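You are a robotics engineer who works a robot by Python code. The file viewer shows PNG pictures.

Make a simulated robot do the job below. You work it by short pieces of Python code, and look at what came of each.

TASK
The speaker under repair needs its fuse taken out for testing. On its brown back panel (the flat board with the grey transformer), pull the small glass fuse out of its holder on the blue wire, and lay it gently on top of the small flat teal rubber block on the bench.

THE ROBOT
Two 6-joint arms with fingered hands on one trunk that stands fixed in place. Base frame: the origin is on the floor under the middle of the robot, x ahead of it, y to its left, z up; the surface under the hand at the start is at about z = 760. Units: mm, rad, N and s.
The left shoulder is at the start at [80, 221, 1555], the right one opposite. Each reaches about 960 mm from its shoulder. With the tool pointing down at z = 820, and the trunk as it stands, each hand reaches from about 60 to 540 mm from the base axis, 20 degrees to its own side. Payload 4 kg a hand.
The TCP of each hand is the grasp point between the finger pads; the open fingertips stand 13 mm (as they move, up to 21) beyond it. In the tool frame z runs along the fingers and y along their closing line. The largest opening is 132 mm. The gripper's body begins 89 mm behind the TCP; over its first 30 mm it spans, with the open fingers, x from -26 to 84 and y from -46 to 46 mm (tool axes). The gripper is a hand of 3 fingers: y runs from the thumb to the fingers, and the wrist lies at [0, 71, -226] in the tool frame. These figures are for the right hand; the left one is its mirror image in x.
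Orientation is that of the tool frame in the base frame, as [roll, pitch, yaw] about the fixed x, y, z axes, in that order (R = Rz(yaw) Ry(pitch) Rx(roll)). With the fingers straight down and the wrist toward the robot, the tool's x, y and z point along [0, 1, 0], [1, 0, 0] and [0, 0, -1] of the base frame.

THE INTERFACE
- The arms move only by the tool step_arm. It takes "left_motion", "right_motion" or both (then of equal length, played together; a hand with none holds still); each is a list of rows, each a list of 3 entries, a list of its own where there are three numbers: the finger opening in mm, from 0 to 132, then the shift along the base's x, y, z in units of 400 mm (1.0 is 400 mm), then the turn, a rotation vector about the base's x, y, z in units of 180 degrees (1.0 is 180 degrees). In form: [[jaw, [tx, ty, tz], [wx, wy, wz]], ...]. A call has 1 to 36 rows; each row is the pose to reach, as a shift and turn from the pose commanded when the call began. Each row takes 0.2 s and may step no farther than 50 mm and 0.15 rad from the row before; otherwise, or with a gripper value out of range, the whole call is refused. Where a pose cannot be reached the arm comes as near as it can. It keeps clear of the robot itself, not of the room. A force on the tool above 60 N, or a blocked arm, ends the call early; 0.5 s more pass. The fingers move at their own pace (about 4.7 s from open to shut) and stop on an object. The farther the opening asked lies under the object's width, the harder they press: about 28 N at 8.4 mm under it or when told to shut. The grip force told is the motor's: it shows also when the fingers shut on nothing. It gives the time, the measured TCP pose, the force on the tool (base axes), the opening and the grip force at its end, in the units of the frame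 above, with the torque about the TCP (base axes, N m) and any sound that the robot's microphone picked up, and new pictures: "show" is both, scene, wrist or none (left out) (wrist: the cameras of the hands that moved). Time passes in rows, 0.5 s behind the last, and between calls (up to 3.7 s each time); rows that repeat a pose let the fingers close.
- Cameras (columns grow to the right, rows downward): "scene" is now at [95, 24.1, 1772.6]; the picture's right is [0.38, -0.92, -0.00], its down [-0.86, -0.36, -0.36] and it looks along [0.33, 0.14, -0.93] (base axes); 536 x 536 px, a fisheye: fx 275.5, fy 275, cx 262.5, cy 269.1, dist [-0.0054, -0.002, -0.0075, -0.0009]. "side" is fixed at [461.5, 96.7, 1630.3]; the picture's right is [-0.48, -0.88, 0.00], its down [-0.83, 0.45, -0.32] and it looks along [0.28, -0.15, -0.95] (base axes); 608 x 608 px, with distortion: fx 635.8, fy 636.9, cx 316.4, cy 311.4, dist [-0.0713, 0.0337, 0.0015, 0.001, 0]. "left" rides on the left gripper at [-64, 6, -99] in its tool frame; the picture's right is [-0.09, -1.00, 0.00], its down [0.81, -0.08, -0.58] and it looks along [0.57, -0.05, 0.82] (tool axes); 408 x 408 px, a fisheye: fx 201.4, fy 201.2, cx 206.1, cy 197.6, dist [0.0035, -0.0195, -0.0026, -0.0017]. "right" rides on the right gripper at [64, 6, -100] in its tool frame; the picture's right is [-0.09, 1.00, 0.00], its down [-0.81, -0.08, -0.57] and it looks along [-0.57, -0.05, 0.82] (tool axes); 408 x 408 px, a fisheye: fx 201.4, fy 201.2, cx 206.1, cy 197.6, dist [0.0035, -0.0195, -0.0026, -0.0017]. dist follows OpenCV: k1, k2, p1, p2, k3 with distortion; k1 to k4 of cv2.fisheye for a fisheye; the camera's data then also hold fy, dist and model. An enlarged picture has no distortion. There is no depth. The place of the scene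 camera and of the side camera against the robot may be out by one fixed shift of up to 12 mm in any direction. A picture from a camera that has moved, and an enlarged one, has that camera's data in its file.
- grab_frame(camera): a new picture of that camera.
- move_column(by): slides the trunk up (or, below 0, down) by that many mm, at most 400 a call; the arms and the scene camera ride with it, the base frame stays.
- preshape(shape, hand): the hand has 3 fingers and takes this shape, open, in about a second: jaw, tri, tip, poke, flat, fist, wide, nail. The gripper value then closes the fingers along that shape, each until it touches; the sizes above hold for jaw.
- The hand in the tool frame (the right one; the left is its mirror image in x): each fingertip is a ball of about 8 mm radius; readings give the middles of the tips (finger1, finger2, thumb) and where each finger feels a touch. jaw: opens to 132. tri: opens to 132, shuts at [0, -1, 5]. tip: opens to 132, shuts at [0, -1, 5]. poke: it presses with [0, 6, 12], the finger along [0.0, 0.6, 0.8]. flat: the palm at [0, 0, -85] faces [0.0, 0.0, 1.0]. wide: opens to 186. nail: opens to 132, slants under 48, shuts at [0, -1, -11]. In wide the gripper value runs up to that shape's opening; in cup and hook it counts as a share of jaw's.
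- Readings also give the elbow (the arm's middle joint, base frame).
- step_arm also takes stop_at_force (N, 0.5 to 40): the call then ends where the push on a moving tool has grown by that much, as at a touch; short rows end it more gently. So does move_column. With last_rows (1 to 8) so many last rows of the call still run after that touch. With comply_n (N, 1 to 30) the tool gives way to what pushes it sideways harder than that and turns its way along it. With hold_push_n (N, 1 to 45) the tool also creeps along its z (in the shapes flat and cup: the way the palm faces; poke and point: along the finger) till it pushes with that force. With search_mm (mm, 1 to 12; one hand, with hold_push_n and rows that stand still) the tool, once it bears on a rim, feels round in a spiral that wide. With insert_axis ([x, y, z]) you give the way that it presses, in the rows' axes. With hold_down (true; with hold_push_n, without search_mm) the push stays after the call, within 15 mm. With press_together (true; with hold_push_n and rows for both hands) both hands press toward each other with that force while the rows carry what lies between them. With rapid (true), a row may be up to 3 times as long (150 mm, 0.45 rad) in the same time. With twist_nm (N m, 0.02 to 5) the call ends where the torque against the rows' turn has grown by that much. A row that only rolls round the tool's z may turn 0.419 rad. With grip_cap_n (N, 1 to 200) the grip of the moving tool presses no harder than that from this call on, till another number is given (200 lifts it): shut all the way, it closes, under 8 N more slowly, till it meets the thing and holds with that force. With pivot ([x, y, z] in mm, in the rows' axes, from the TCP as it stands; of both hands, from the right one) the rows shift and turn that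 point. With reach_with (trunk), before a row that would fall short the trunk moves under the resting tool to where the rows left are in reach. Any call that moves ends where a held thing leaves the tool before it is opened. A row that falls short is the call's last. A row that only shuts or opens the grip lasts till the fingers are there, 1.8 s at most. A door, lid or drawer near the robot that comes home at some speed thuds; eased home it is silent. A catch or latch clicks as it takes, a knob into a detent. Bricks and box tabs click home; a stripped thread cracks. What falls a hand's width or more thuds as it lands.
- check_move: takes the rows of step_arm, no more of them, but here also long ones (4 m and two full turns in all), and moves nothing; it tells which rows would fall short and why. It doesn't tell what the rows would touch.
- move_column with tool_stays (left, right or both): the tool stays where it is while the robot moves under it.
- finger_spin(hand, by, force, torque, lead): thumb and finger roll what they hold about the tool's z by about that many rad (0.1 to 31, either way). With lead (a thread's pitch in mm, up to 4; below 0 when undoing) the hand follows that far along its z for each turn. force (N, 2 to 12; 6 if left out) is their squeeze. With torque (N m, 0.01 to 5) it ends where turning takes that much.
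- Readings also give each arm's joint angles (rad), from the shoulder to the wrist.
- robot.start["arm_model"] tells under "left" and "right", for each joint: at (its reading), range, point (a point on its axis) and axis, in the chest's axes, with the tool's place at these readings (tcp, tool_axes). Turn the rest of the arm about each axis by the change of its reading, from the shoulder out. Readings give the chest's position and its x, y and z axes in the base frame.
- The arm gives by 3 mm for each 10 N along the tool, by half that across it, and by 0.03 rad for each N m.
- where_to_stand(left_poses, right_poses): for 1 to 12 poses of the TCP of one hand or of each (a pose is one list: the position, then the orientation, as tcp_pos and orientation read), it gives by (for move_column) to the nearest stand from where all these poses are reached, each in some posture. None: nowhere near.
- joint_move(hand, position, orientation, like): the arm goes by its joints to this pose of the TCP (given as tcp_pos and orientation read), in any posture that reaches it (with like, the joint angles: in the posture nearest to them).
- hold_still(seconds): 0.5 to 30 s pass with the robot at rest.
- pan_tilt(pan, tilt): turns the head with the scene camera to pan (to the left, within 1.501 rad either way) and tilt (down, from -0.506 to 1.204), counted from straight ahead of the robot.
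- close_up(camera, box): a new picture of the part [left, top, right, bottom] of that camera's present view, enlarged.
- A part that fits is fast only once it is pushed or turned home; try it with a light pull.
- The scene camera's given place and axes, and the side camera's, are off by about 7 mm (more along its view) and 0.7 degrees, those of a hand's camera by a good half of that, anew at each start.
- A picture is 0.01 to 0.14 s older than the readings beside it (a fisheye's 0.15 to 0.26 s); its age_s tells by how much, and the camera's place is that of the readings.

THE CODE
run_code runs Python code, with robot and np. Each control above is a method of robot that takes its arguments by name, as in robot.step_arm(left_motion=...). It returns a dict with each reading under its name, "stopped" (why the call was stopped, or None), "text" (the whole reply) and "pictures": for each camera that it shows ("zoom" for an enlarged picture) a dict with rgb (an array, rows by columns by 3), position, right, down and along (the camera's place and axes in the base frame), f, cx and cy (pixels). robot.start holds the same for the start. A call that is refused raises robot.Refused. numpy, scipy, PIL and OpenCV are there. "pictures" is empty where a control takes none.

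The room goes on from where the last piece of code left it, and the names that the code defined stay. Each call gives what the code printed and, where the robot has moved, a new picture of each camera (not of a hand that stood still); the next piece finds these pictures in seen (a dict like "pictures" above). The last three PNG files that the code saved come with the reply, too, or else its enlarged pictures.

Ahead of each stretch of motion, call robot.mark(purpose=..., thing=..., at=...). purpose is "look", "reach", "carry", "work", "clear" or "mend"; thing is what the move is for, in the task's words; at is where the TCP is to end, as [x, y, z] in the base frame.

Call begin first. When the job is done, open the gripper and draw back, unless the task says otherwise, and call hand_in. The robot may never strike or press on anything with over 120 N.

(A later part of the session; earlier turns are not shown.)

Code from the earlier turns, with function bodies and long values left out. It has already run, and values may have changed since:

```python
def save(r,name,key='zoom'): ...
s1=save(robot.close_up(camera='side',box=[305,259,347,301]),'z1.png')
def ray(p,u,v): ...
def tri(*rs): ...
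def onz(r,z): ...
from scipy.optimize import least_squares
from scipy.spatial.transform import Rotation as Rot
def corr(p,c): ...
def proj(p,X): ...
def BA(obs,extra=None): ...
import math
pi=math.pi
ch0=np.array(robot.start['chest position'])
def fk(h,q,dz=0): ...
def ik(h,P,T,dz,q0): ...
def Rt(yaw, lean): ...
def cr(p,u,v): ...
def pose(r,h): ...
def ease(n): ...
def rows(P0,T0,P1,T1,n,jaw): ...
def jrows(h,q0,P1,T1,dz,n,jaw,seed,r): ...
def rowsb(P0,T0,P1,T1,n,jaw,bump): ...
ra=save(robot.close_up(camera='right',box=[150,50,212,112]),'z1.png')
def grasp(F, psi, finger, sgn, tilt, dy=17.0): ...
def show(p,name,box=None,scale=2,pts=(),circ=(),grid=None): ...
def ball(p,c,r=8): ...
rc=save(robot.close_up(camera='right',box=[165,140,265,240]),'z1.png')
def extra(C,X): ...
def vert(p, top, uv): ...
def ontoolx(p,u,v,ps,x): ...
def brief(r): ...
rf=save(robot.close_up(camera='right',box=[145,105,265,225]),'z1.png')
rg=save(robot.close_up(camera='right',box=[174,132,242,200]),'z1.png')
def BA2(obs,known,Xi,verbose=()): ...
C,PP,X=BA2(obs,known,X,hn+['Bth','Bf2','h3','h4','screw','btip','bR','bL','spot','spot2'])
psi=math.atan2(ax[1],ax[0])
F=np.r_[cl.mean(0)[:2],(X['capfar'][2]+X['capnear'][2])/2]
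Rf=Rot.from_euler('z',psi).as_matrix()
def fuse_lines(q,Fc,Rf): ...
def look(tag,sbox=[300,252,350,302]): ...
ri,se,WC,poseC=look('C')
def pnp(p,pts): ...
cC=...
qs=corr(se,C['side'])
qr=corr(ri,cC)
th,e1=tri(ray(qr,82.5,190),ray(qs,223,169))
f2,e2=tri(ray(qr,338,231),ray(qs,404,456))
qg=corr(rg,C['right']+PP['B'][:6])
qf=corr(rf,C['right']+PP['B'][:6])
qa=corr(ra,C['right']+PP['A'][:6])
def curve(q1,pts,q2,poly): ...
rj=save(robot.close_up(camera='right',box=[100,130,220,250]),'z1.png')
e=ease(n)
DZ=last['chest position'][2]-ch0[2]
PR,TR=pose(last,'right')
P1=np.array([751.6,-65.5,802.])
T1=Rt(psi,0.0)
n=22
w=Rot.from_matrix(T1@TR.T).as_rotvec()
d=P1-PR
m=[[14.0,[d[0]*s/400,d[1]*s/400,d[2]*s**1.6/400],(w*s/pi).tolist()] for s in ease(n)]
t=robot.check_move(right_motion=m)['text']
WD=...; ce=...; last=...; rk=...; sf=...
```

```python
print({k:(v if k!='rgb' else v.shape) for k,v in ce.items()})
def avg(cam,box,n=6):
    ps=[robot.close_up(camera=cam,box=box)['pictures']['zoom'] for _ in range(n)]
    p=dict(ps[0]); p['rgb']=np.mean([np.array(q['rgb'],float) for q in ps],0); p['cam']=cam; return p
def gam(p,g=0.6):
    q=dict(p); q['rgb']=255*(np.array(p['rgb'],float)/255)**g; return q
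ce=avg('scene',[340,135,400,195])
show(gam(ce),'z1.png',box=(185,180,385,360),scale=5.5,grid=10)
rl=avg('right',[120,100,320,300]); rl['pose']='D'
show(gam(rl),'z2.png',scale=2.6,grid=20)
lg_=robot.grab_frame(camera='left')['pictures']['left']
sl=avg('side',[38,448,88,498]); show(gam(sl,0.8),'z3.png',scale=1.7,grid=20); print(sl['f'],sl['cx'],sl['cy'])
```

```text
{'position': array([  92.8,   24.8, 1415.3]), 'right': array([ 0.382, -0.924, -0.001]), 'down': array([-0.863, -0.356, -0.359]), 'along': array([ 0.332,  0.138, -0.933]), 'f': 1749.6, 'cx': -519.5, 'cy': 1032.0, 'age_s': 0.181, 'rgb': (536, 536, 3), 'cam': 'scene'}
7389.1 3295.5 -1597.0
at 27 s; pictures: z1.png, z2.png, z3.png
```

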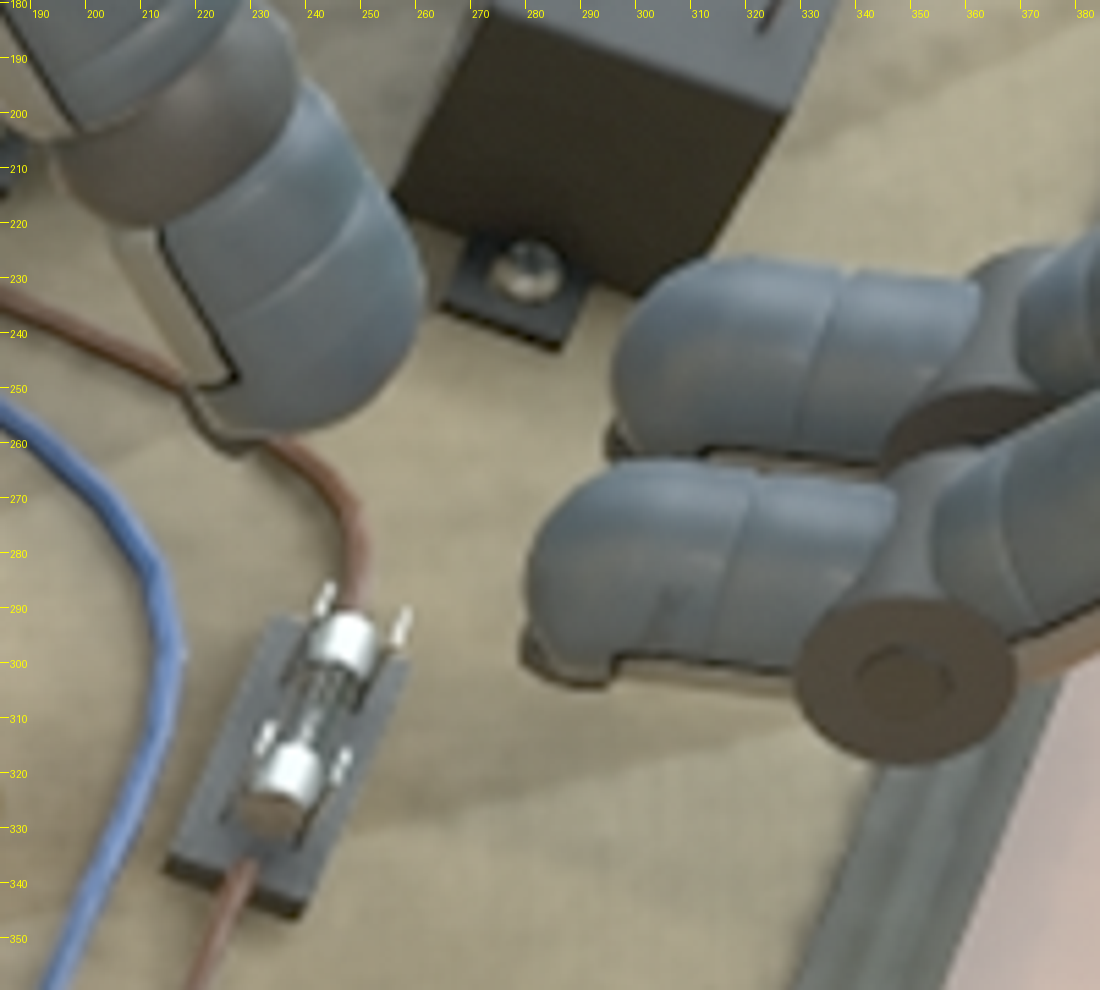

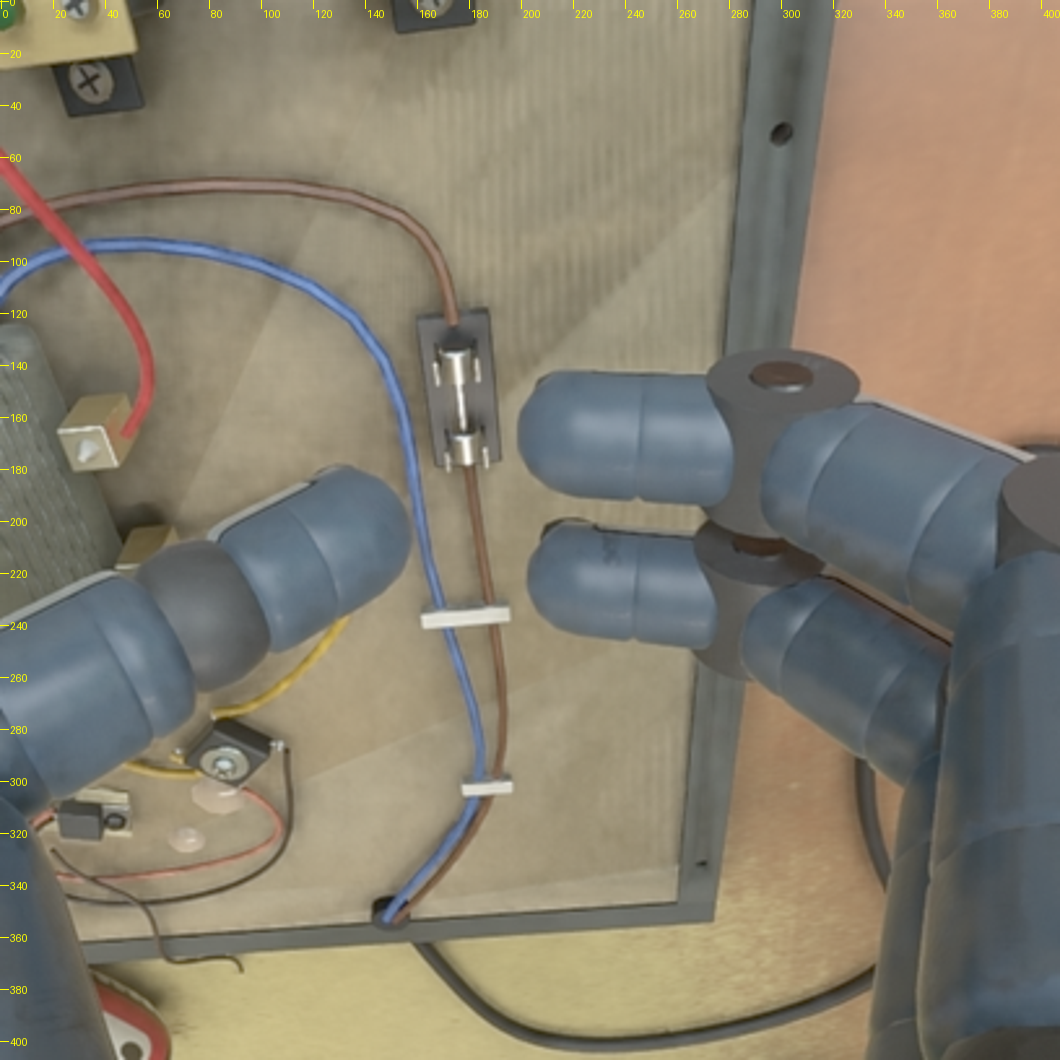

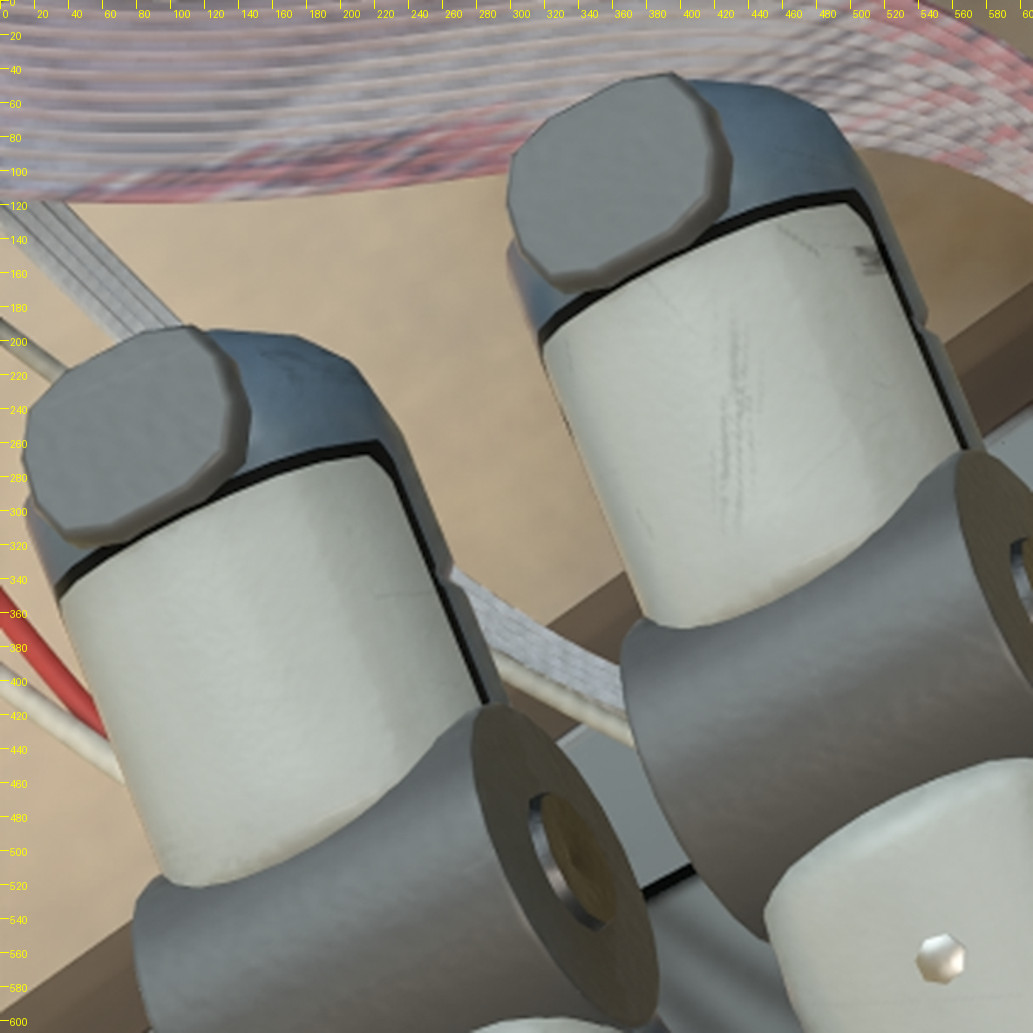

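```python
cD=pnp(rk,dict(cFL=(185.3,125.5),cFR=(216,122.5),cNL=(194,191),cNR=(222.7,188.3),pFL=(170,87),pFR=(225,81.5),pNR=(233.5,190.5),pNL=(184.5,195.5)))
qr=corr(rk,cD); ql=corr(rl,cD); qs=corr(sf,C['side'])
def pnps(p,pts):
    def f(c):
        q=corr(p,C[p['cam']]+c); return np.r_[c[:3]/2,c[3:]/0.003,np.concatenate([proj(q,X[n])-uv for n,uv in pts.items()])/0.5]
    s=least_squares(f,np.zeros(6)); print('pnp',s.x,np.abs(s.fun[6:]).max()); return C[p['cam']]+s.x
cS=pnps(ce,dict(cFL=(243.5,288.5),cFR=(257.3,293.5),cNL=(232.7,313.5),cNR=(246.5,318.8),pNL=(214,335),pNR=(240,343.5),screw=(280,228.5)))
qc=corr(ce,cS)
ff=lambda x:(Rf.T@(x-F)).round(2)
th,e=tri(ray(qr,118.5,243),ray(qs,198,319),ray(qc,242,236)); print('thumb',ff(th),e,ff(WD[2]))
f2,e=tri(ray(qr,297,280),ray(qs,414,311),ray(qc,301,284)); print('f2',ff(f2),e,ff(WD[1]))
f1,e=tri(ray(qr,295,170),ray(qc,316,247)); print('f1',ff(f1),e,ff(WD[0]))
tj,e=tri(ray(ql,77,236),ray(qc,216,199)); print('thumb ip',ff(tj),e,np.degrees(math.atan2((ff(tj)-ff(th))[1],(tj-th)[2])))
def onax(r,a):
    o,d=r; o=Rf.T@(o-F); d=Rf.T@d; return o+d*(a-o[0])/d[0]
fj=tri(ray(qc,348.5,303.5),ray(qs,565,283)); print('f2 dip',ff(fj[0]),fj[1],np.degrees(math.atan2(-(ff(fj[0])-ff(f2))[1],(fj[0]-f2)[2])))
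def nail(c,side,theta,L0=3.5,d=7.6,hw=5.35,hl=4.3):
    a=np.array([0,-side*math.sin(theta),-math.cos(theta)]); n=np.array([0,side*math.cos(theta),-math.sin(theta)])
    sp=lambda v:np.sign(v)*abs(v)**0.7
    return [c+Rf@(a*(L0+hl*sp(math.sin(t)))+n*d+np.array([hw*sp(math.cos(t)),0,0])) for t in np.linspace(0,2*pi,33)]
def fingers(q,**k):
    out=[ball(q,c) for c in (th,f1,f2)]
    for c,s,t in ((th,1,0.88),(f1,-1,1.2),(f2,-1,1.2)): out.append([proj(q,x) for x in nail(c,s,t,**k)])
    return out
show(gam(ce),'z1.png',box=(185,180,385,360),scale=5.5,grid=10,circ=fingers(qc))
show(gam(rk),'z2.png',scale=2.5,grid=20,circ=fingers(qr))
print('blue wire'); curve(qr,[(124,84),(146,116),(160,155),(166,190),(171,220)],corr(s1,C['side']),[(40,235),(100,258),(165,304),(222,372),(265,470),(330,600)])
curve(qr,[(124,84),(146,116),(160,155),(166,190),(171,220)],qg,[(20,290),(85,279),(145,272),(215,275),(300,290),(360,305)])
```

```text
pnp [-1.978  0.646 -2.971 -0.    -0.003  0.001] 4.036994655913994
pnp [ 0.879 -4.345  2.255 -0.004 -0.005 -0.002] 4.527576884073824
thumb [ 1.38 14.93 34.96] [0.5597415352407654, 0.46978161748180725, 0.608244935103305] [ 0.6  16.05 34.33]
f2 [-11.03 -15.59  33.38] [0.24452411364039114, 0.5650063283531401, 0.8010542431352232] [-11.12 -15.55  32.65]
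f1 [ 11.8  -15.68  33.04] [0.4492725750954855, 0.44927257509549867] [ 12.97 -15.27  32.38]
thumb ip [ 1.17 31.36 48.69] [0.23264835885648863, 0.23264835885651738] 50.11944571261981
f2 dip [-18.27 -36.58  38.57] [0.3401238648360704, 0.34012386483604884] 76.11113747685162
blue wire
   [14.4 15.7 -5.6] 0.0
   [ 6.8 12.  -5. ] 0.0
   [-2.6 10.1 -4.2] 0.01
   [-13.6  10.2  -7.1] 0.01
   [-22.8  10.1  -7.9] 0.02
   [14.3 15.7 -5.9] 0.01
   [ 6.7 12.1 -5.3] 0.02
   [-3.7 10.4 -6.3] 0.06
   [-13.7  10.2  -7.2] 0.01
   [-22.3  10.   -7.1] 0.02
at 27 s; pictures: z1.png, z2.png
```

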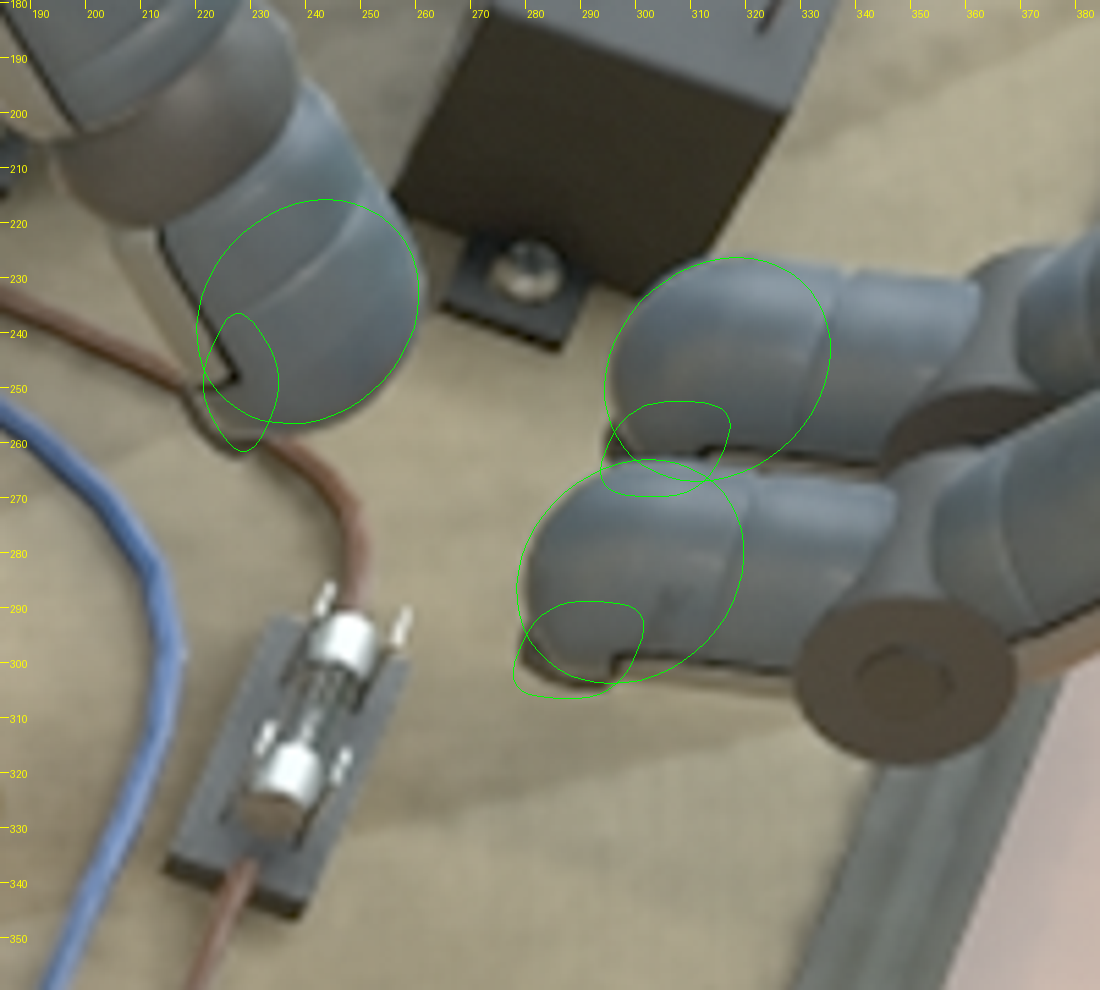

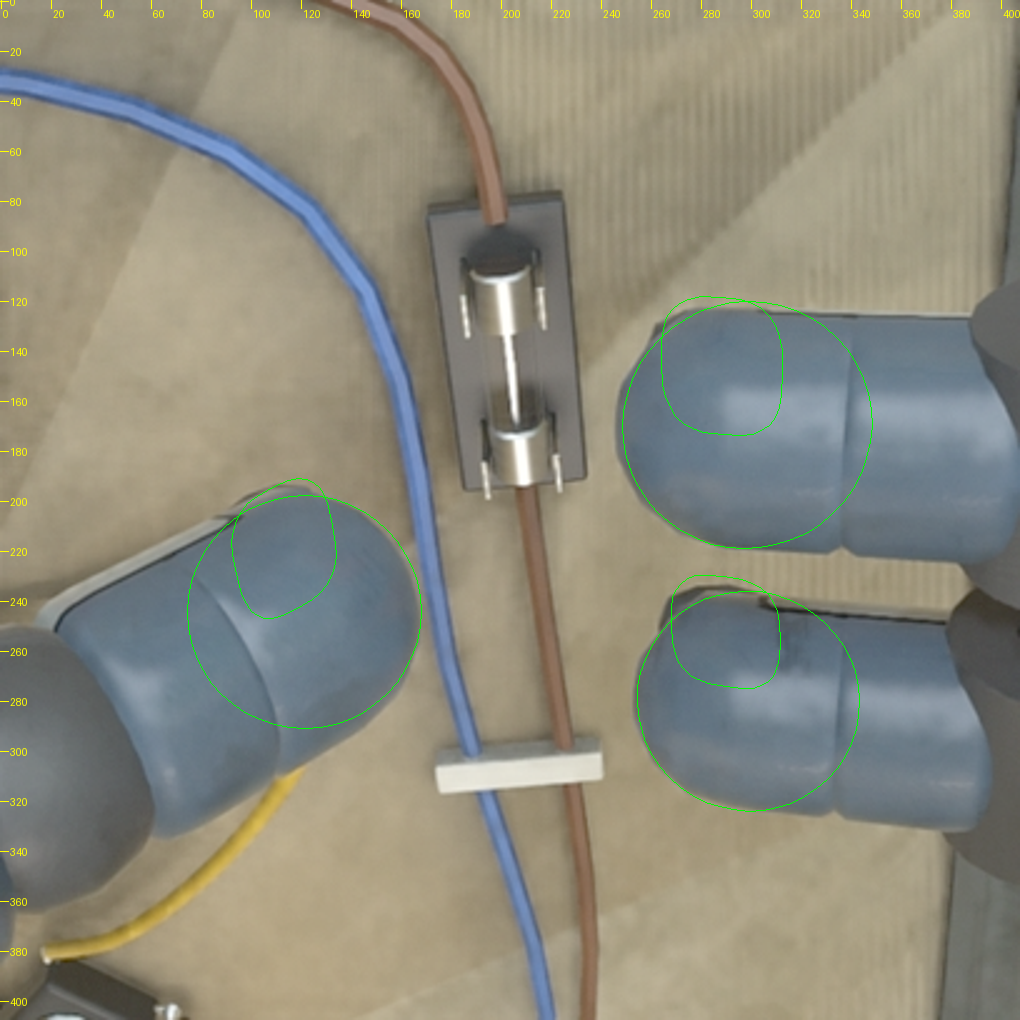

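```python
def sd_box(p,c,h):
    q=np.abs(p-c)-h; return np.linalg.norm(np.maximum(q,0),axis=-1)+np.minimum(q.max(-1),0)
def sd_poly(p,poly,r):
    poly=np.array(poly,float); best=1e9
    for a,b in zip(poly[:-1],poly[1:]):
        t=np.clip(((p-a)@(b-a))/((b-a)@(b-a)),0,1); best=np.minimum(best,np.linalg.norm(p-a-t[:,None]*(b-a),axis=-1))
    return best-r
OB={'board':lambda p:p[:,2]+7,'plate':lambda p:sd_box(p,[0,0,-5.5],[14,6,1.5]),
 'clip':lambda p:sd_box(np.c_[np.abs(p[:,:2]),p[:,2]],[8,3.22,0.2],[2,0.28,4.2]),
 'blue':lambda p:sd_poly(p,[(-23,10,-6),(-13.6,10.2,-6),(-3.5,10.3,-6),(6.7,12.05,-5.8),(14.3,15.7,-5.8)],0.9),
 'brown':lambda p:np.minimum(sd_poly(p,[(13,0,-3.4),(22.8,1.6,-4.3),(26.9,3.3,-4.5),(30.5,6.6,-4.9)],0.9),sd_poly(p,[(-13,0,-3.5),(-45,0,-5.5)],0.9))}
def handpts(dy,box=True,theta=0.575):
    out={}
    for n,c,s in (('th',[0,-dy/2,5],-1),('f2',[-12,dy/2,5],1),('f1',[12,dy/2,5],1)):
        c=np.array(c,float); a=np.array([0,-s*math.sin(theta),math.cos(theta)]); nn=np.array([0,s*math.cos(theta),math.sin(theta)])
        out[n]=(np.array([c-a*t for t in np.linspace(0,24,13)]),8.0)
        ex=0.05 if box else 0.7; sp=lambda v:np.sign(v)*abs(v)**ex
        if box: pts=[c+a*L+nn*7.7+[x,0,0] for L in np.linspace(-0.8,7.6,6) for x in np.linspace(-5.35,5.35,23)]
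        else: pts=[c+a*(3.4+4.2*sp(math.sin(t)))+nn*7.7+[5.35*sp(math.cos(t)),0,0] for t in np.linspace(0,2*pi,120)]
        out[n+'_nail']=(np.array(pts),0.0)
    return out
def pinchT(dy,lam,rho):
    u=np.array([-12,dy,0.]); u/=np.linalg.norm(u); z=np.array([0,0,1.]); A=np.array([u,np.cross(z,u),z]).T
    U=np.array([0,-1.,0]); Z=np.array([0,0,-1.]); B=np.array([U,np.cross(Z,U),Z]).T
    return (Rot.from_euler('x',rho)*Rot.from_euler('y',-lam)).as_matrix()@B@A.T
def place(wd,lam,rho,dy_open=None,box=True):
    D=21*math.cos(wd); dy=math.sqrt(D*D-144); T=pinchT(dy,lam,rho)
    mid=Rot.from_euler('x',rho).apply([0,0,10.5*math.sin(wd)]); P=mid-T@[-6,0,5]
    cl={}
    for n,(p,r) in handpts(dy_open or dy,box).items():
        w=P+p@T.T
        for o,f in OB.items(): cl[n,o]=f(w).min()-r
    return P,T,dy,cl
for box in (True,False):
  for lam in (15,25,35,42,50):
    best=None
    for wd in np.arange(15,36,0.5):
        for rho in np.arange(-2,11,1.0):
            P,T,dy,cl=place(math.radians(wd),math.radians(lam),math.radians(rho),box=box)
            if min(cl.values())>-0.05: best=(wd,rho,round(dy,1),[(k,round(v,1)) for k,v in sorted(cl.items(),key=lambda t:t[1])[:5]]); break
        if best: break
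    q,e=ik('right',F+Rf@P,Rf@T,DZ,last['right_joint angles'])
    print(box,lam,best,'knuckle',(F+Rf@(P+T@[0,-42,-44])).round(),q.round(2),round(e,1))
```

```text
True 15 (np.float64(28.5), np.float64(4.0), 14.0, [(('th_nail', 'blue'), np.float64(0.0)), (('th', 'clip'), np.float64(0.1)), (('f2_nail', 'board'), np.float64(0.1)), (('f2', 'clip'), np.float64(0.5)), (('th_nail', 'board'), np.float64(0.9))]) knuckle [719. -30. 830.] [-0.14  0.91  0.    0.83  0.63 -1.8   1.12] 0.0
True 25 (np.float64(26.5), np.float64(4.0), 14.5, [(('th_nail', 'blue'), np.float64(-0.0)), (('f2_nail', 'board'), np.float64(-0.0)), (('th', 'clip'), np.float64(0.1)), (('th_nail', 'board'), np.float64(0.3)), (('f2', 'clip'), np.float64(0.6))]) knuckle [713. -29. 823.] [-0.15  0.75  0.    1.11  0.59 -1.74  1.12] 0.0
True 35 (np.float64(24.0), np.float64(4.0), 15.0, [(('th_nail', 'board'), np.float64(-0.0)), (('f2_nail', 'board'), np.float64(0.0)), (('th', 'clip'), np.float64(0.1)), (('th_nail', 'blue'), np.float64(0.1)), (('f2', 'plate'), np.float64(0.5))]) knuckle [708. -27. 815.] [-0.17  0.62  0.    1.3   0.55 -1.63  1.08] 0.0
True 42 (np.float64(22.5), np.float64(4.0), 15.2, [(('th_nail', 'blue'), np.float64(-0.0)), (('th_nail', 'board'), np.float64(-0.0)), (('th', 'clip'), np.float64(0.1)), (('f2_nail', 'board'), np.float64(0.3)), (('f2', 'plate'), np.float64(0.3))]) knuckle [705. -27. 810.] [-0.18  0.54  0.    1.4   0.52 -1.54  1.05] 0.0
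True 50 (np.float64(21.0), np.float64(5.0), 15.5, [(('th_nail', 'blue'), np.float64(0.0)), (('f2', 'plate'), np.float64(0.0)), (('th', 'clip'), np.float64(0.0)), (('th_nail', 'board'), np.float64(0.4)), (('f2_nail', 'board'), np.float64(0.5))]) knuckle [703. -26. 803.] [-0.19  0.45  0.    1.48  0.5  -1.4   0.99] 0.0
False 15 (np.float64(26.5), np.float64(7.0), 14.5, [(('f2_nail', 'board'), np.float64(-0.0)), (('th_nail', 'blue'), np.float64(0.1)), (('th', 'clip'), np.float64(0.1)), (('f2', 'plate'), np.float64(0.5)), (('f2', 'clip'), np.float64(0.8))]) knuckle [720. -32. 831.] [-0.12  0.9   0.    0.84  0.69 -1.79  1.12] 0.0
False 25 (np.float64(25.0), np.float64(7.0), 14.8, [(('th_nail', 'blue'), np.float64(-0.0)), (('th', 'clip'), np.float64(0.1)), (('f2_nail', 'board'), np.float64(0.1)), (('f2', 'plate'), np.float64(0.3)), (('f2', 'clip'), np.float64(0.8))]) knuckle [713. -31. 825.] [-0.13  0.74  0.    1.12  0.65 -1.73  1.11] 0.0
False 35 (np.float64(22.5), np.float64(6.0), 15.2, [(('th_nail', 'blue'), np.float64(-0.0)), (('th', 'clip'), np.float64(0.1)), (('f2', 'plate'), np.float64(0.1)), (('f2_nail', 'board'), np.float64(0.6)), (('f2', 'clip'), np.float64(0.9))]) knuckle [708. -28. 816.] [-0.15  0.62  0.    1.31  0.59 -1.62  1.08] 0.0
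False 42 (np.float64(22.0), np.float64(6.0), 15.3, [(('th_nail', 'blue'), np.float64(-0.0)), (('th', 'clip'), np.float64(-0.0)), (('f2', 'plate'), np.float64(0.0)), (('f2', 'clip'), np.float64(0.9)), (('f2_nail', 'board'), np.float64(1.1))]) knuckle [705. -28. 811.] [-0.17  0.54  0.    1.4   0.55 -1.53  1.04] 0.0
False 50 (np.float64(21.5), np.float64(5.0), 15.4, [(('th_nail', 'blue'), np.float64(-0.0)), (('th', 'clip'), np.float64(0.0)), (('f2', 'plate'), np.float64(0.1)), (('f2', 'clip'), np.float64(0.9)), (('th_nail', 'board'), np.float64(1.3))]) knuckle [703. -26. 803.] [-0.19  0.45  0.    1.48  0.5  -1.4   0.99] 0.0
at 27 s; pictures: none, as the robot has not moved
```

```python
LAM,RHO,WD_=math.radians(38),math.radians(5),math.radians(23)
for box in (True,False):
    for dyo in (17.7,19.7,20.7):
        P,T,dy,cl=place(WD_,LAM,RHO,dyo,box); print(box,dyo,[(k,round(float(v),1)) for k,v in sorted(cl.items(),key=lambda t:t[1])[:4]])
Pl,Tl,dy,cl=place(WD_,LAM,RHO); Pg=F+Rf@Pl; Tg=Rf@Tl
print(Pg,Rot.from_matrix(Tg).as_euler('xyz'),'camera',Rf.T@(Pg+Tg@[64,6,-100]-F))
PR,TR=pose(last,'right')
P1=Pg+[0,-14,0]; P1[2]=866
print('open thumb',P1+Tg@[0,-75,9],'open f1',P1+Tg@[12,75,9])
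n=11; w=Rot.from_matrix(Tg@TR.T).as_rotvec()
m=[[60.0,((P1-PR)*s/400).tolist(),(w*s**1.3/pi).tolist()] for s in ease(n)]
t=robot.check_move(right_motion=m)['text']; print(t)
if t.startswith('every row'):
    robot.mark(purpose='mend',thing='small glass fuse',at=P1.round(1).tolist())
    last=robot.step_arm(right_motion=m); brief(last)
    if not last['stopped']:
        last=robot.preshape(shape='tip',hand='right'); brief(last)
        P2=Pg+Rf@[0,-1.2,14]; d=P2-P1
        m=[[3.2,(d*s**1.4/400).tolist(),[0,0,0]] for s in ease(24)]
        robot.mark(purpose='reach',thing='small glass fuse',at=Pg.round(1).tolist())
        last=robot.step_arm(right_motion=m); brief(last)
        rm,sg,WE,poseE=look('E',[290,245,360,315])
        print([ff(w) for w in WE])
        cf=avg('scene',[335,140,395,200]); show(gam(cf),'z3.png',scale=2,grid=20,circ=[ball(corr(cf,cS),w) for w in WE])
```

```text
True 17.7 [(('th_nail', 'blue'), -0.8), (('th_nail', 'board'), -0.4), (('f2_nail', 'board'), 0.2), (('th', 'clip'), 0.6)]
True 19.7 [(('th_nail', 'board'), -0.7), (('th_nail', 'blue'), -0.0), (('f2_nail', 'board'), 0.5), (('th', 'clip'), 1.1)]
True 20.7 [(('th_nail', 'board'), -0.8), (('th_nail', 'blue'), 0.4), (('f2_nail', 'board'), 0.7), (('th', 'blue'), 1.2)]
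False 17.7 [(('th_nail', 'blue'), -0.9), (('th', 'clip'), 0.6), (('th_nail', 'board'), 0.7), (('f2', 'plate'), 1.1)]
False 19.7 [(('th_nail', 'blue'), -0.0), (('th_nail', 'board'), 0.4), (('th', 'clip'), 1.1), (('th', 'blue'), 1.3)]
False 20.7 [(('th_nail', 'board'), 0.2), (('th_nail', 'blue'), 0.4), (('th', 'blue'), 1.2), (('th', 'clip'), 1.3)]
[752.418 -61.829 792.022] [ 2.763 -0.564  0.683] camera [-18.464  27.89  125.833]
open thumb [725.504 -12.177 835.504] open f1 [ 798.337 -132.596  888.785]
every row is in reach
right fingertips at the last pose, as now bent (base frame): [[759.0, -83.0, 885.0], [744.0, -95.0, 872.0], [737.0, -63.0, 870.0]]
stopped: None
time: 29.4
right_tcp_pos: [750.8, -76.3, 866.7]
right_orientation: [2.763, -0.565, 0.686]
right_contact_force: [0.1, -0.3, 0.0]
right_ft_torque: [-0.01, -0.05, 0.02]
right_opening: 60.2
right_grasp_force: 0.0
right_shape: nail
right_fingertips: [[11.8, 37.8, -2.6], [-12.2, 37.9, -1.9], [0.0, -39.0, -3.9]]
right_joint angles: [-0.138, 0.637, 0.0, 1.489, 0.574, -1.763, 1.15]
right_elbow: [330.0, -184.1, 917.6]
right joints allow a turn about the tool's z of: [1.745, -0.524]
chest position: [3.5, 1.6, 1197.2]
stopped: None
time: 30.3
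right_tcp_pos: [750.8, -76.2, 866.5]
right_orientation: [2.766, -0.563, 0.679]
right_contact_force: [-0.1, 0.1, 1.4]
right_ft_torque: [0.0, -0.01, -0.01]
right_opening: 130.6
right_grasp_force: 0.1
right_shape: tip
right_fingertips: [[11.8, 70.8, 6.1], [-11.8, 71.2, 5.4], [-0.4, -74.1, 5.0]]
right_joint angles: [-0.138, 0.637, 0.0, 1.489, 0.574, -1.763, 1.152]
right_elbow: [330.0, -184.1, 917.6]
chest position: [3.6, 1.6, 1197.1]
stopped: None
time: 39.9
right_tcp_pos: [750.5, -63.2, 804.8]
right_orientation: [2.766, -0.563, 0.679]
right_contact_force: [0.2, 0.7, 0.5]
right_ft_torque: [0.0, 0.01, -0.01]
right_opening: 2.5
right_grasp_force: 0.1
right_shape: tip
right_fingertips: [[12.4, 10.2, 4.7], [-11.6, 10.5, 4.6], [-0.1, -11.3, 5.5]]
right_joint angles: [-0.159, 0.581, 0.0, 1.4, 0.557, -1.63, 1.089]
right_elbow: [316.6, -184.5, 903.8]
right joints allow a turn about the tool's z of: [1.745, -4.189]
chest position: [3.5, 1.6, 1197.1]
[array([14.37,  0.38, 30.08]), array([ -0.45, -13.66,  17.45]), array([-3.4 , 10.8 , 16.11])]
at 40 s; pictures: scene, right, side, z1.png, z2.png, z3.png
```

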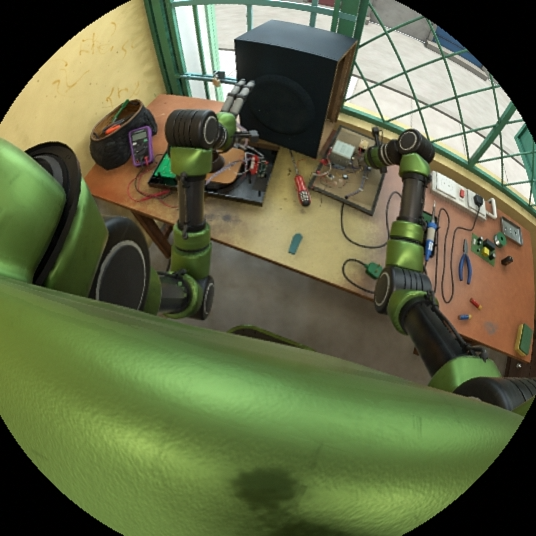

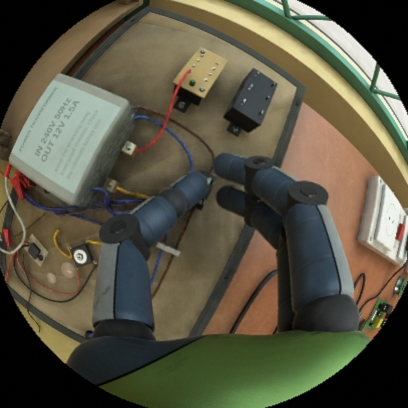

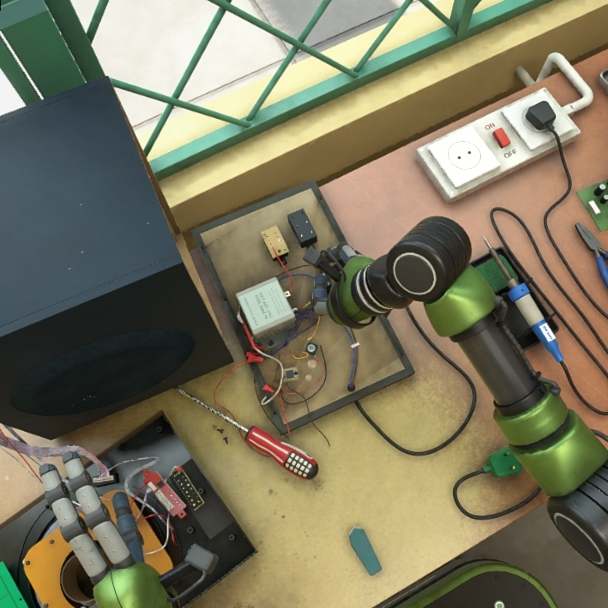

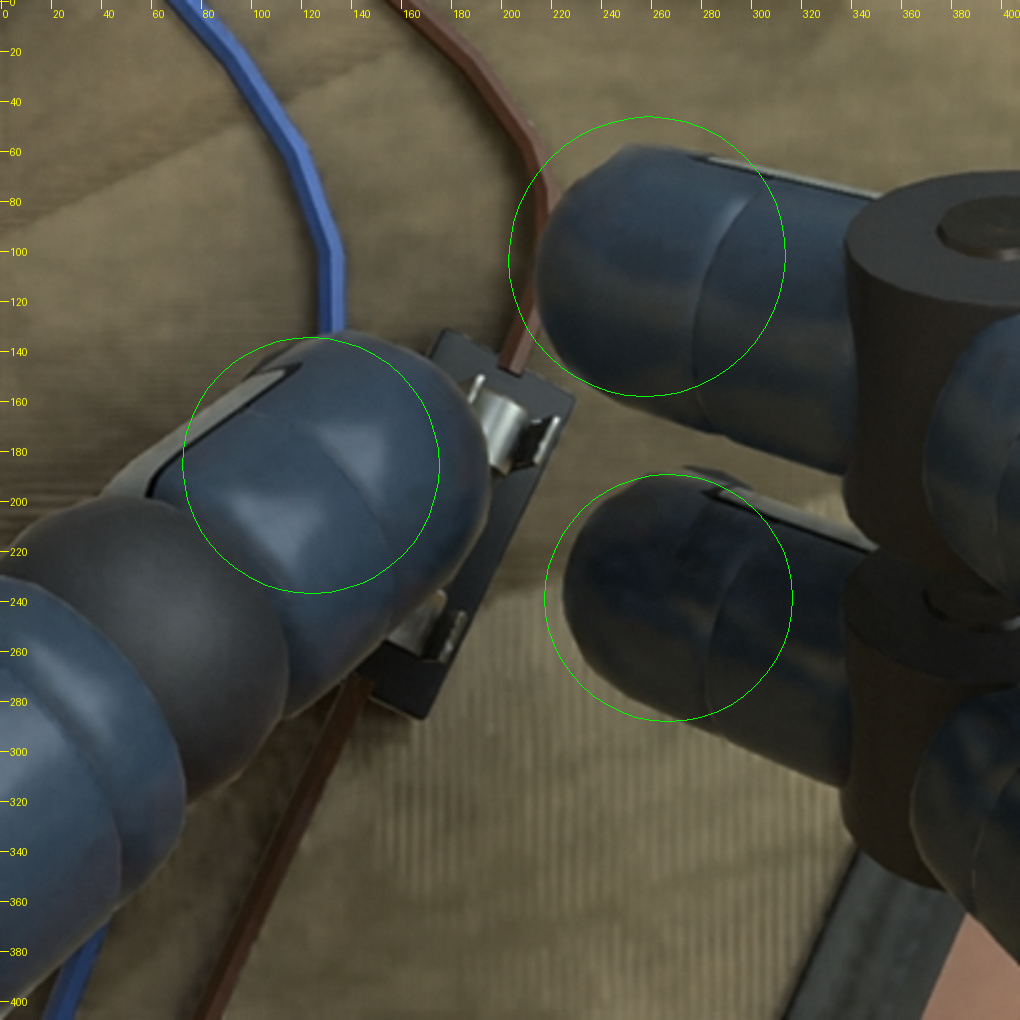

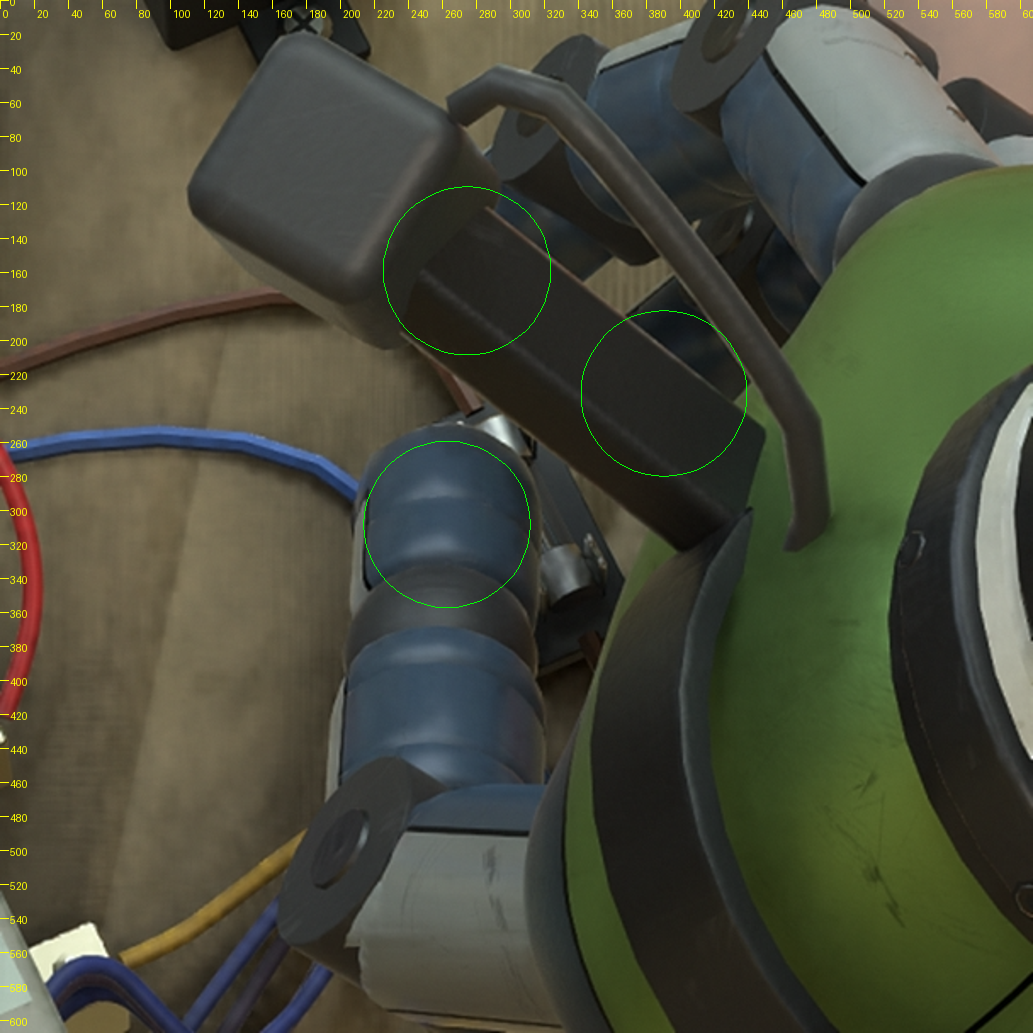

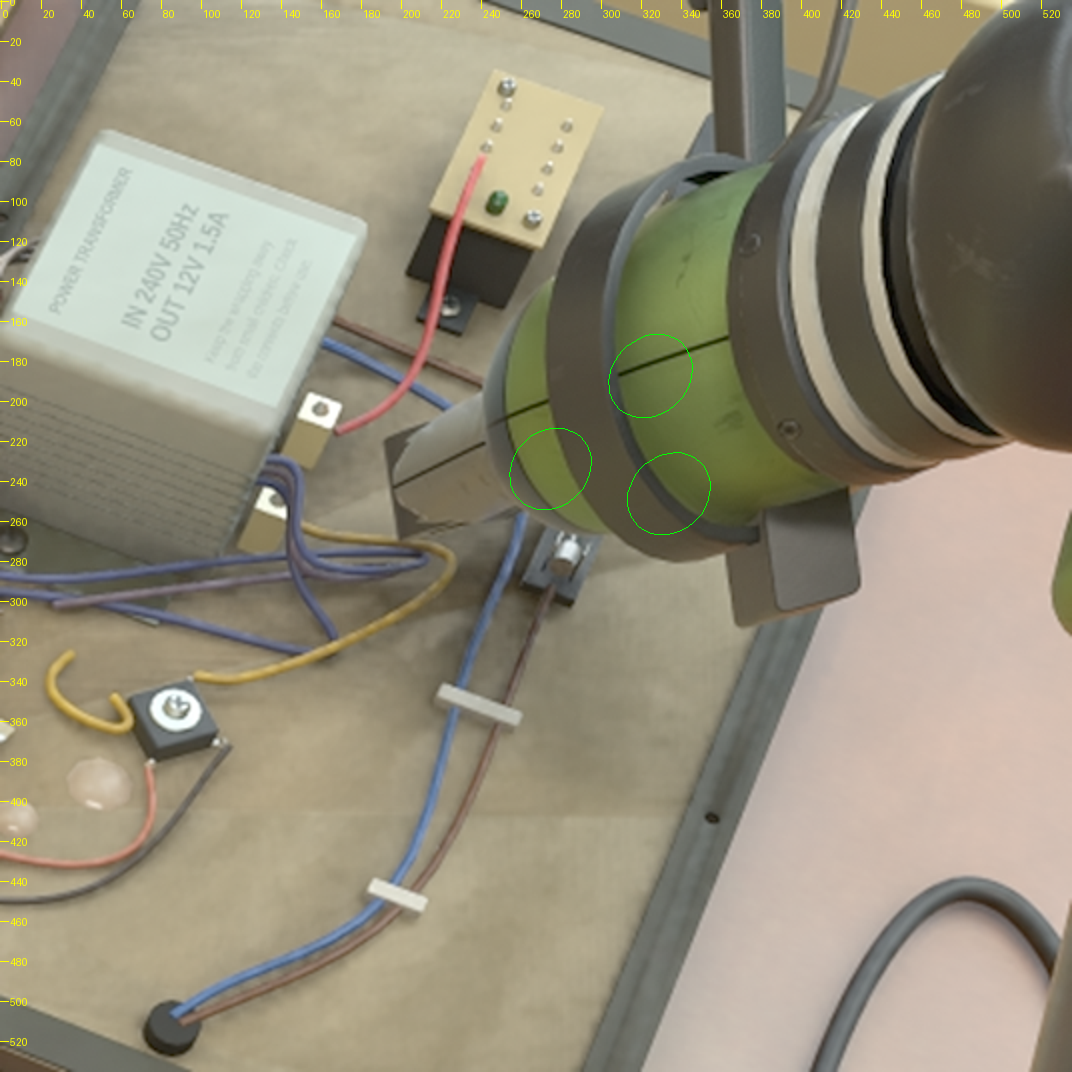

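```python
rn=avg('right',[160,140,260,240]); rn['pose']='E'
cE=pnp(rn,dict(pFL=(177.5,131),pFR=(229,158.5),pNR=(169,287.5),cFR=(217.5,175),cNR=(180.5,253)))
qr=corr(rn,cE); qs=corr(sg,C['side'])
print('camera',ff(qr['position']))
# camera-to-ball distances from the earlier two-view fits (tip shape)
qB=corr(rf,C['right']+PP['B'][:6]); qA=corr(rc,C['right']+PP['A'][:6])
print('dist',np.linalg.norm(X['Bth']-qB['position']),np.linalg.norm(X['Bf2']-qB['position']),np.linalg.norm(X['tth']-qA['position']),np.linalg.norm(X['tf2']-qA['position']))
for n,uv,ds in (('th',(144,184),(123,124.5,126)),('f2',(274,236),(129,130.5,132))):
    o,d=ray(qr,*uv); print(n,[ff(o+d*k) for k in ds])
t,e=tri(ray(qr,144,184),ray(qs,264,298)); print(ff(t),e)
o,d=ray(qr,144,184); thE=o+d*124.5; o,d=ray(qr,274,236); f2E=o+d*130.5
def holder_lines(q):
    L=[[proj(q,F+Rf@p) for p in ([14,6,-4],[14,-6,-4],[-14,-6,-4],[-14,6,-4],[14,6,-4])]]
    for a in (1,-1):
        for b in (1,-1): L.append([proj(q,F+Rf@[a*x,b*3.22,4.35]) for x in (6,10)])
    return L
show(gam(rn),'z1.png',box=(80,100,340,320),scale=4,grid=10,circ=[ball(qr,thE),ball(qr,f2E)]+holder_lines(qr))
ro=avg('right',[150,30,310,190],2); q=corr(ro,cE)
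show(gam(ro),'z2.png',scale=2.4,grid=20,pts=[proj(q,X[n]) for n in ('screw','screw2','h3','h4','blkNL')])
```

```text
pnp [-1.214 -0.257 -2.651  0.001 -0.001  0.001] 2.4703085124671786
camera [-23.22  27.06 139.38]
dist 126.0853630800041 131.35495259675653 124.1107559446112 129.47761456578573
th [array([-2.38, 10.21, 19.33]), array([-2.12, 10.01, 17.87]), array([-1.87,  9.8 , 16.4 ])]
f2 [array([  0.08, -12.88,  18.95]), array([  0.35, -13.34,  17.55]), array([  0.63, -13.8 ,  16.15])]
[-1.75  9.73 15.75] [0.018390362527432015, 0.01839036252745608]
at 40 s; pictures: z1.png, z2.png
```

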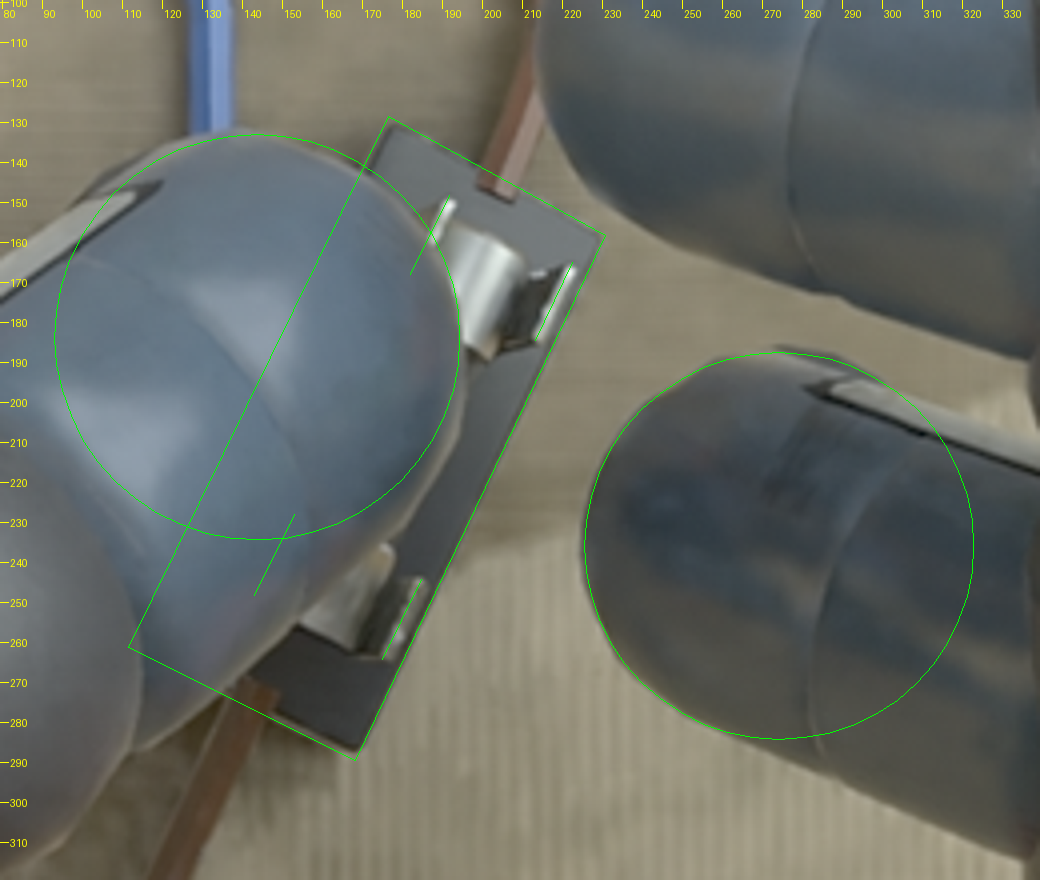

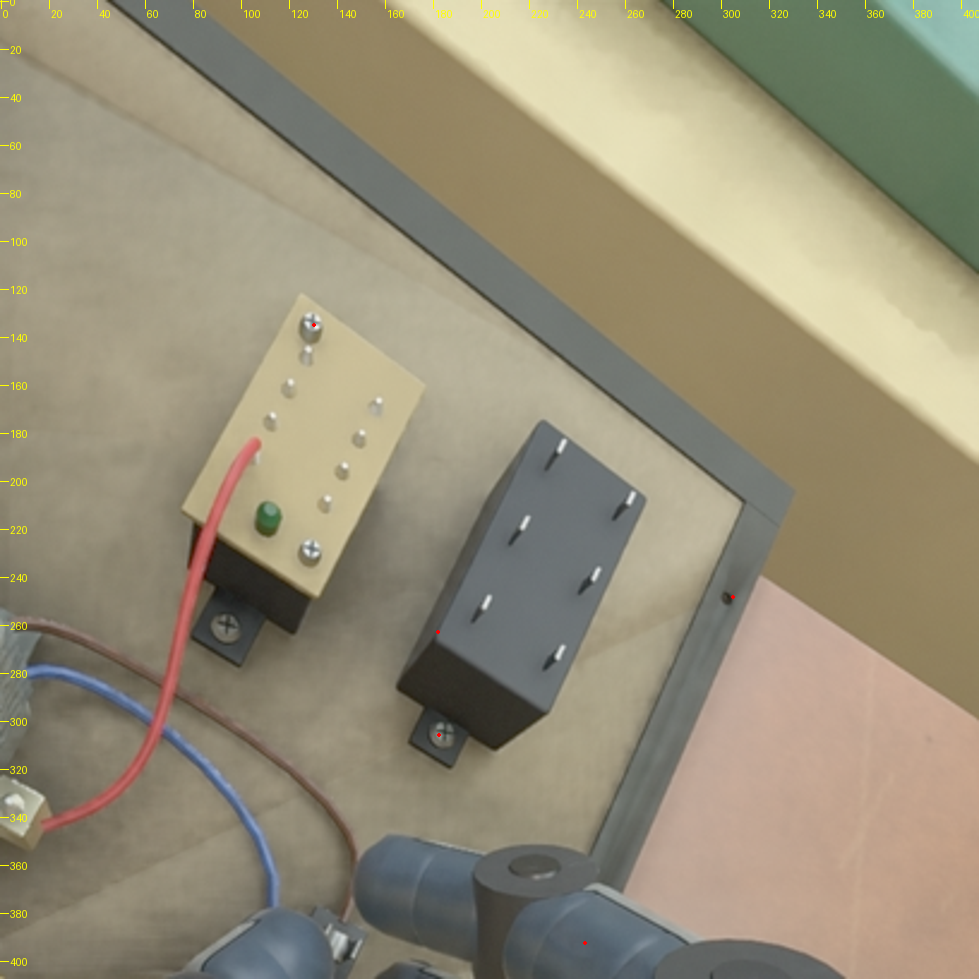

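```python
dl=Rf@np.array([1.9,-0.3,0])
zs=[-2.5,-5.5,-8,-9.5,-10.3,-10.9,-11.4,-11.9,-12.3,-12.7,-13.1,-13.5,-13.9]
ls=[0.5,0.9]+[1]*11
m=[[3.2,[dl[0]*l/400,dl[1]*l/400,z/400],[0,0,0]] for z,l in zip(zs,ls)]
robot.mark(purpose='reach',thing='small glass fuse',at=(poseE[0]+dl+[0,0,-12.5]).round(1).tolist())
last=robot.step_arm(right_motion=m,stop_at_force=3.5); brief(last)
def look2(tag):
    a=avg('right',[160,140,260,240],3); a['pose']=tag
    show(gam(a),'z1.png',box=(80,90,340,320),scale=4,grid=10)
    b=avg('side',[300,252,350,302],2); show(gam(b,0.7),'z2.png',scale=1.7,grid=20)
    return a,b
rp,sh=look2('F')
poseF=pose(last,'right'); print([ff(poseF[0]+poseF[1]@t) for t in last['right_fingertips']])
```

```text
stopped: None
time: 42.7
right_tcp_pos: [752.9, -63.1, 793.2]
right_orientation: [2.768, -0.564, 0.68]
right_contact_force: [-0.1, 0.6, 2.6]
right_ft_torque: [0.06, 0.02, -0.01]
right_opening: 3.3
right_grasp_force: 0.1
right_shape: tip
right_fingertips: [[12.4, 10.2, 4.7], [-11.6, 10.5, 4.6], [0.2, -9.7, 4.0]]
right_touch: [-, -, [-4.6, -11.7, 12.5]]
right_joint angles: [-0.159, 0.579, 0.0, 1.361, 0.557, -1.595, 1.068]
right_elbow: [314.5, -182.6, 904.8]
right joints allow a turn about the tool's z of: [1.745, -4.363]
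chest position: [3.3, 1.0, 1196.8]
[array([16.76,  0.66, 18.48]), array([  1.97, -13.38,   5.82]), array([-0.98,  9.83,  6.37])]
at 43 s; pictures: scene, right, side, z1.png, z2.png
```

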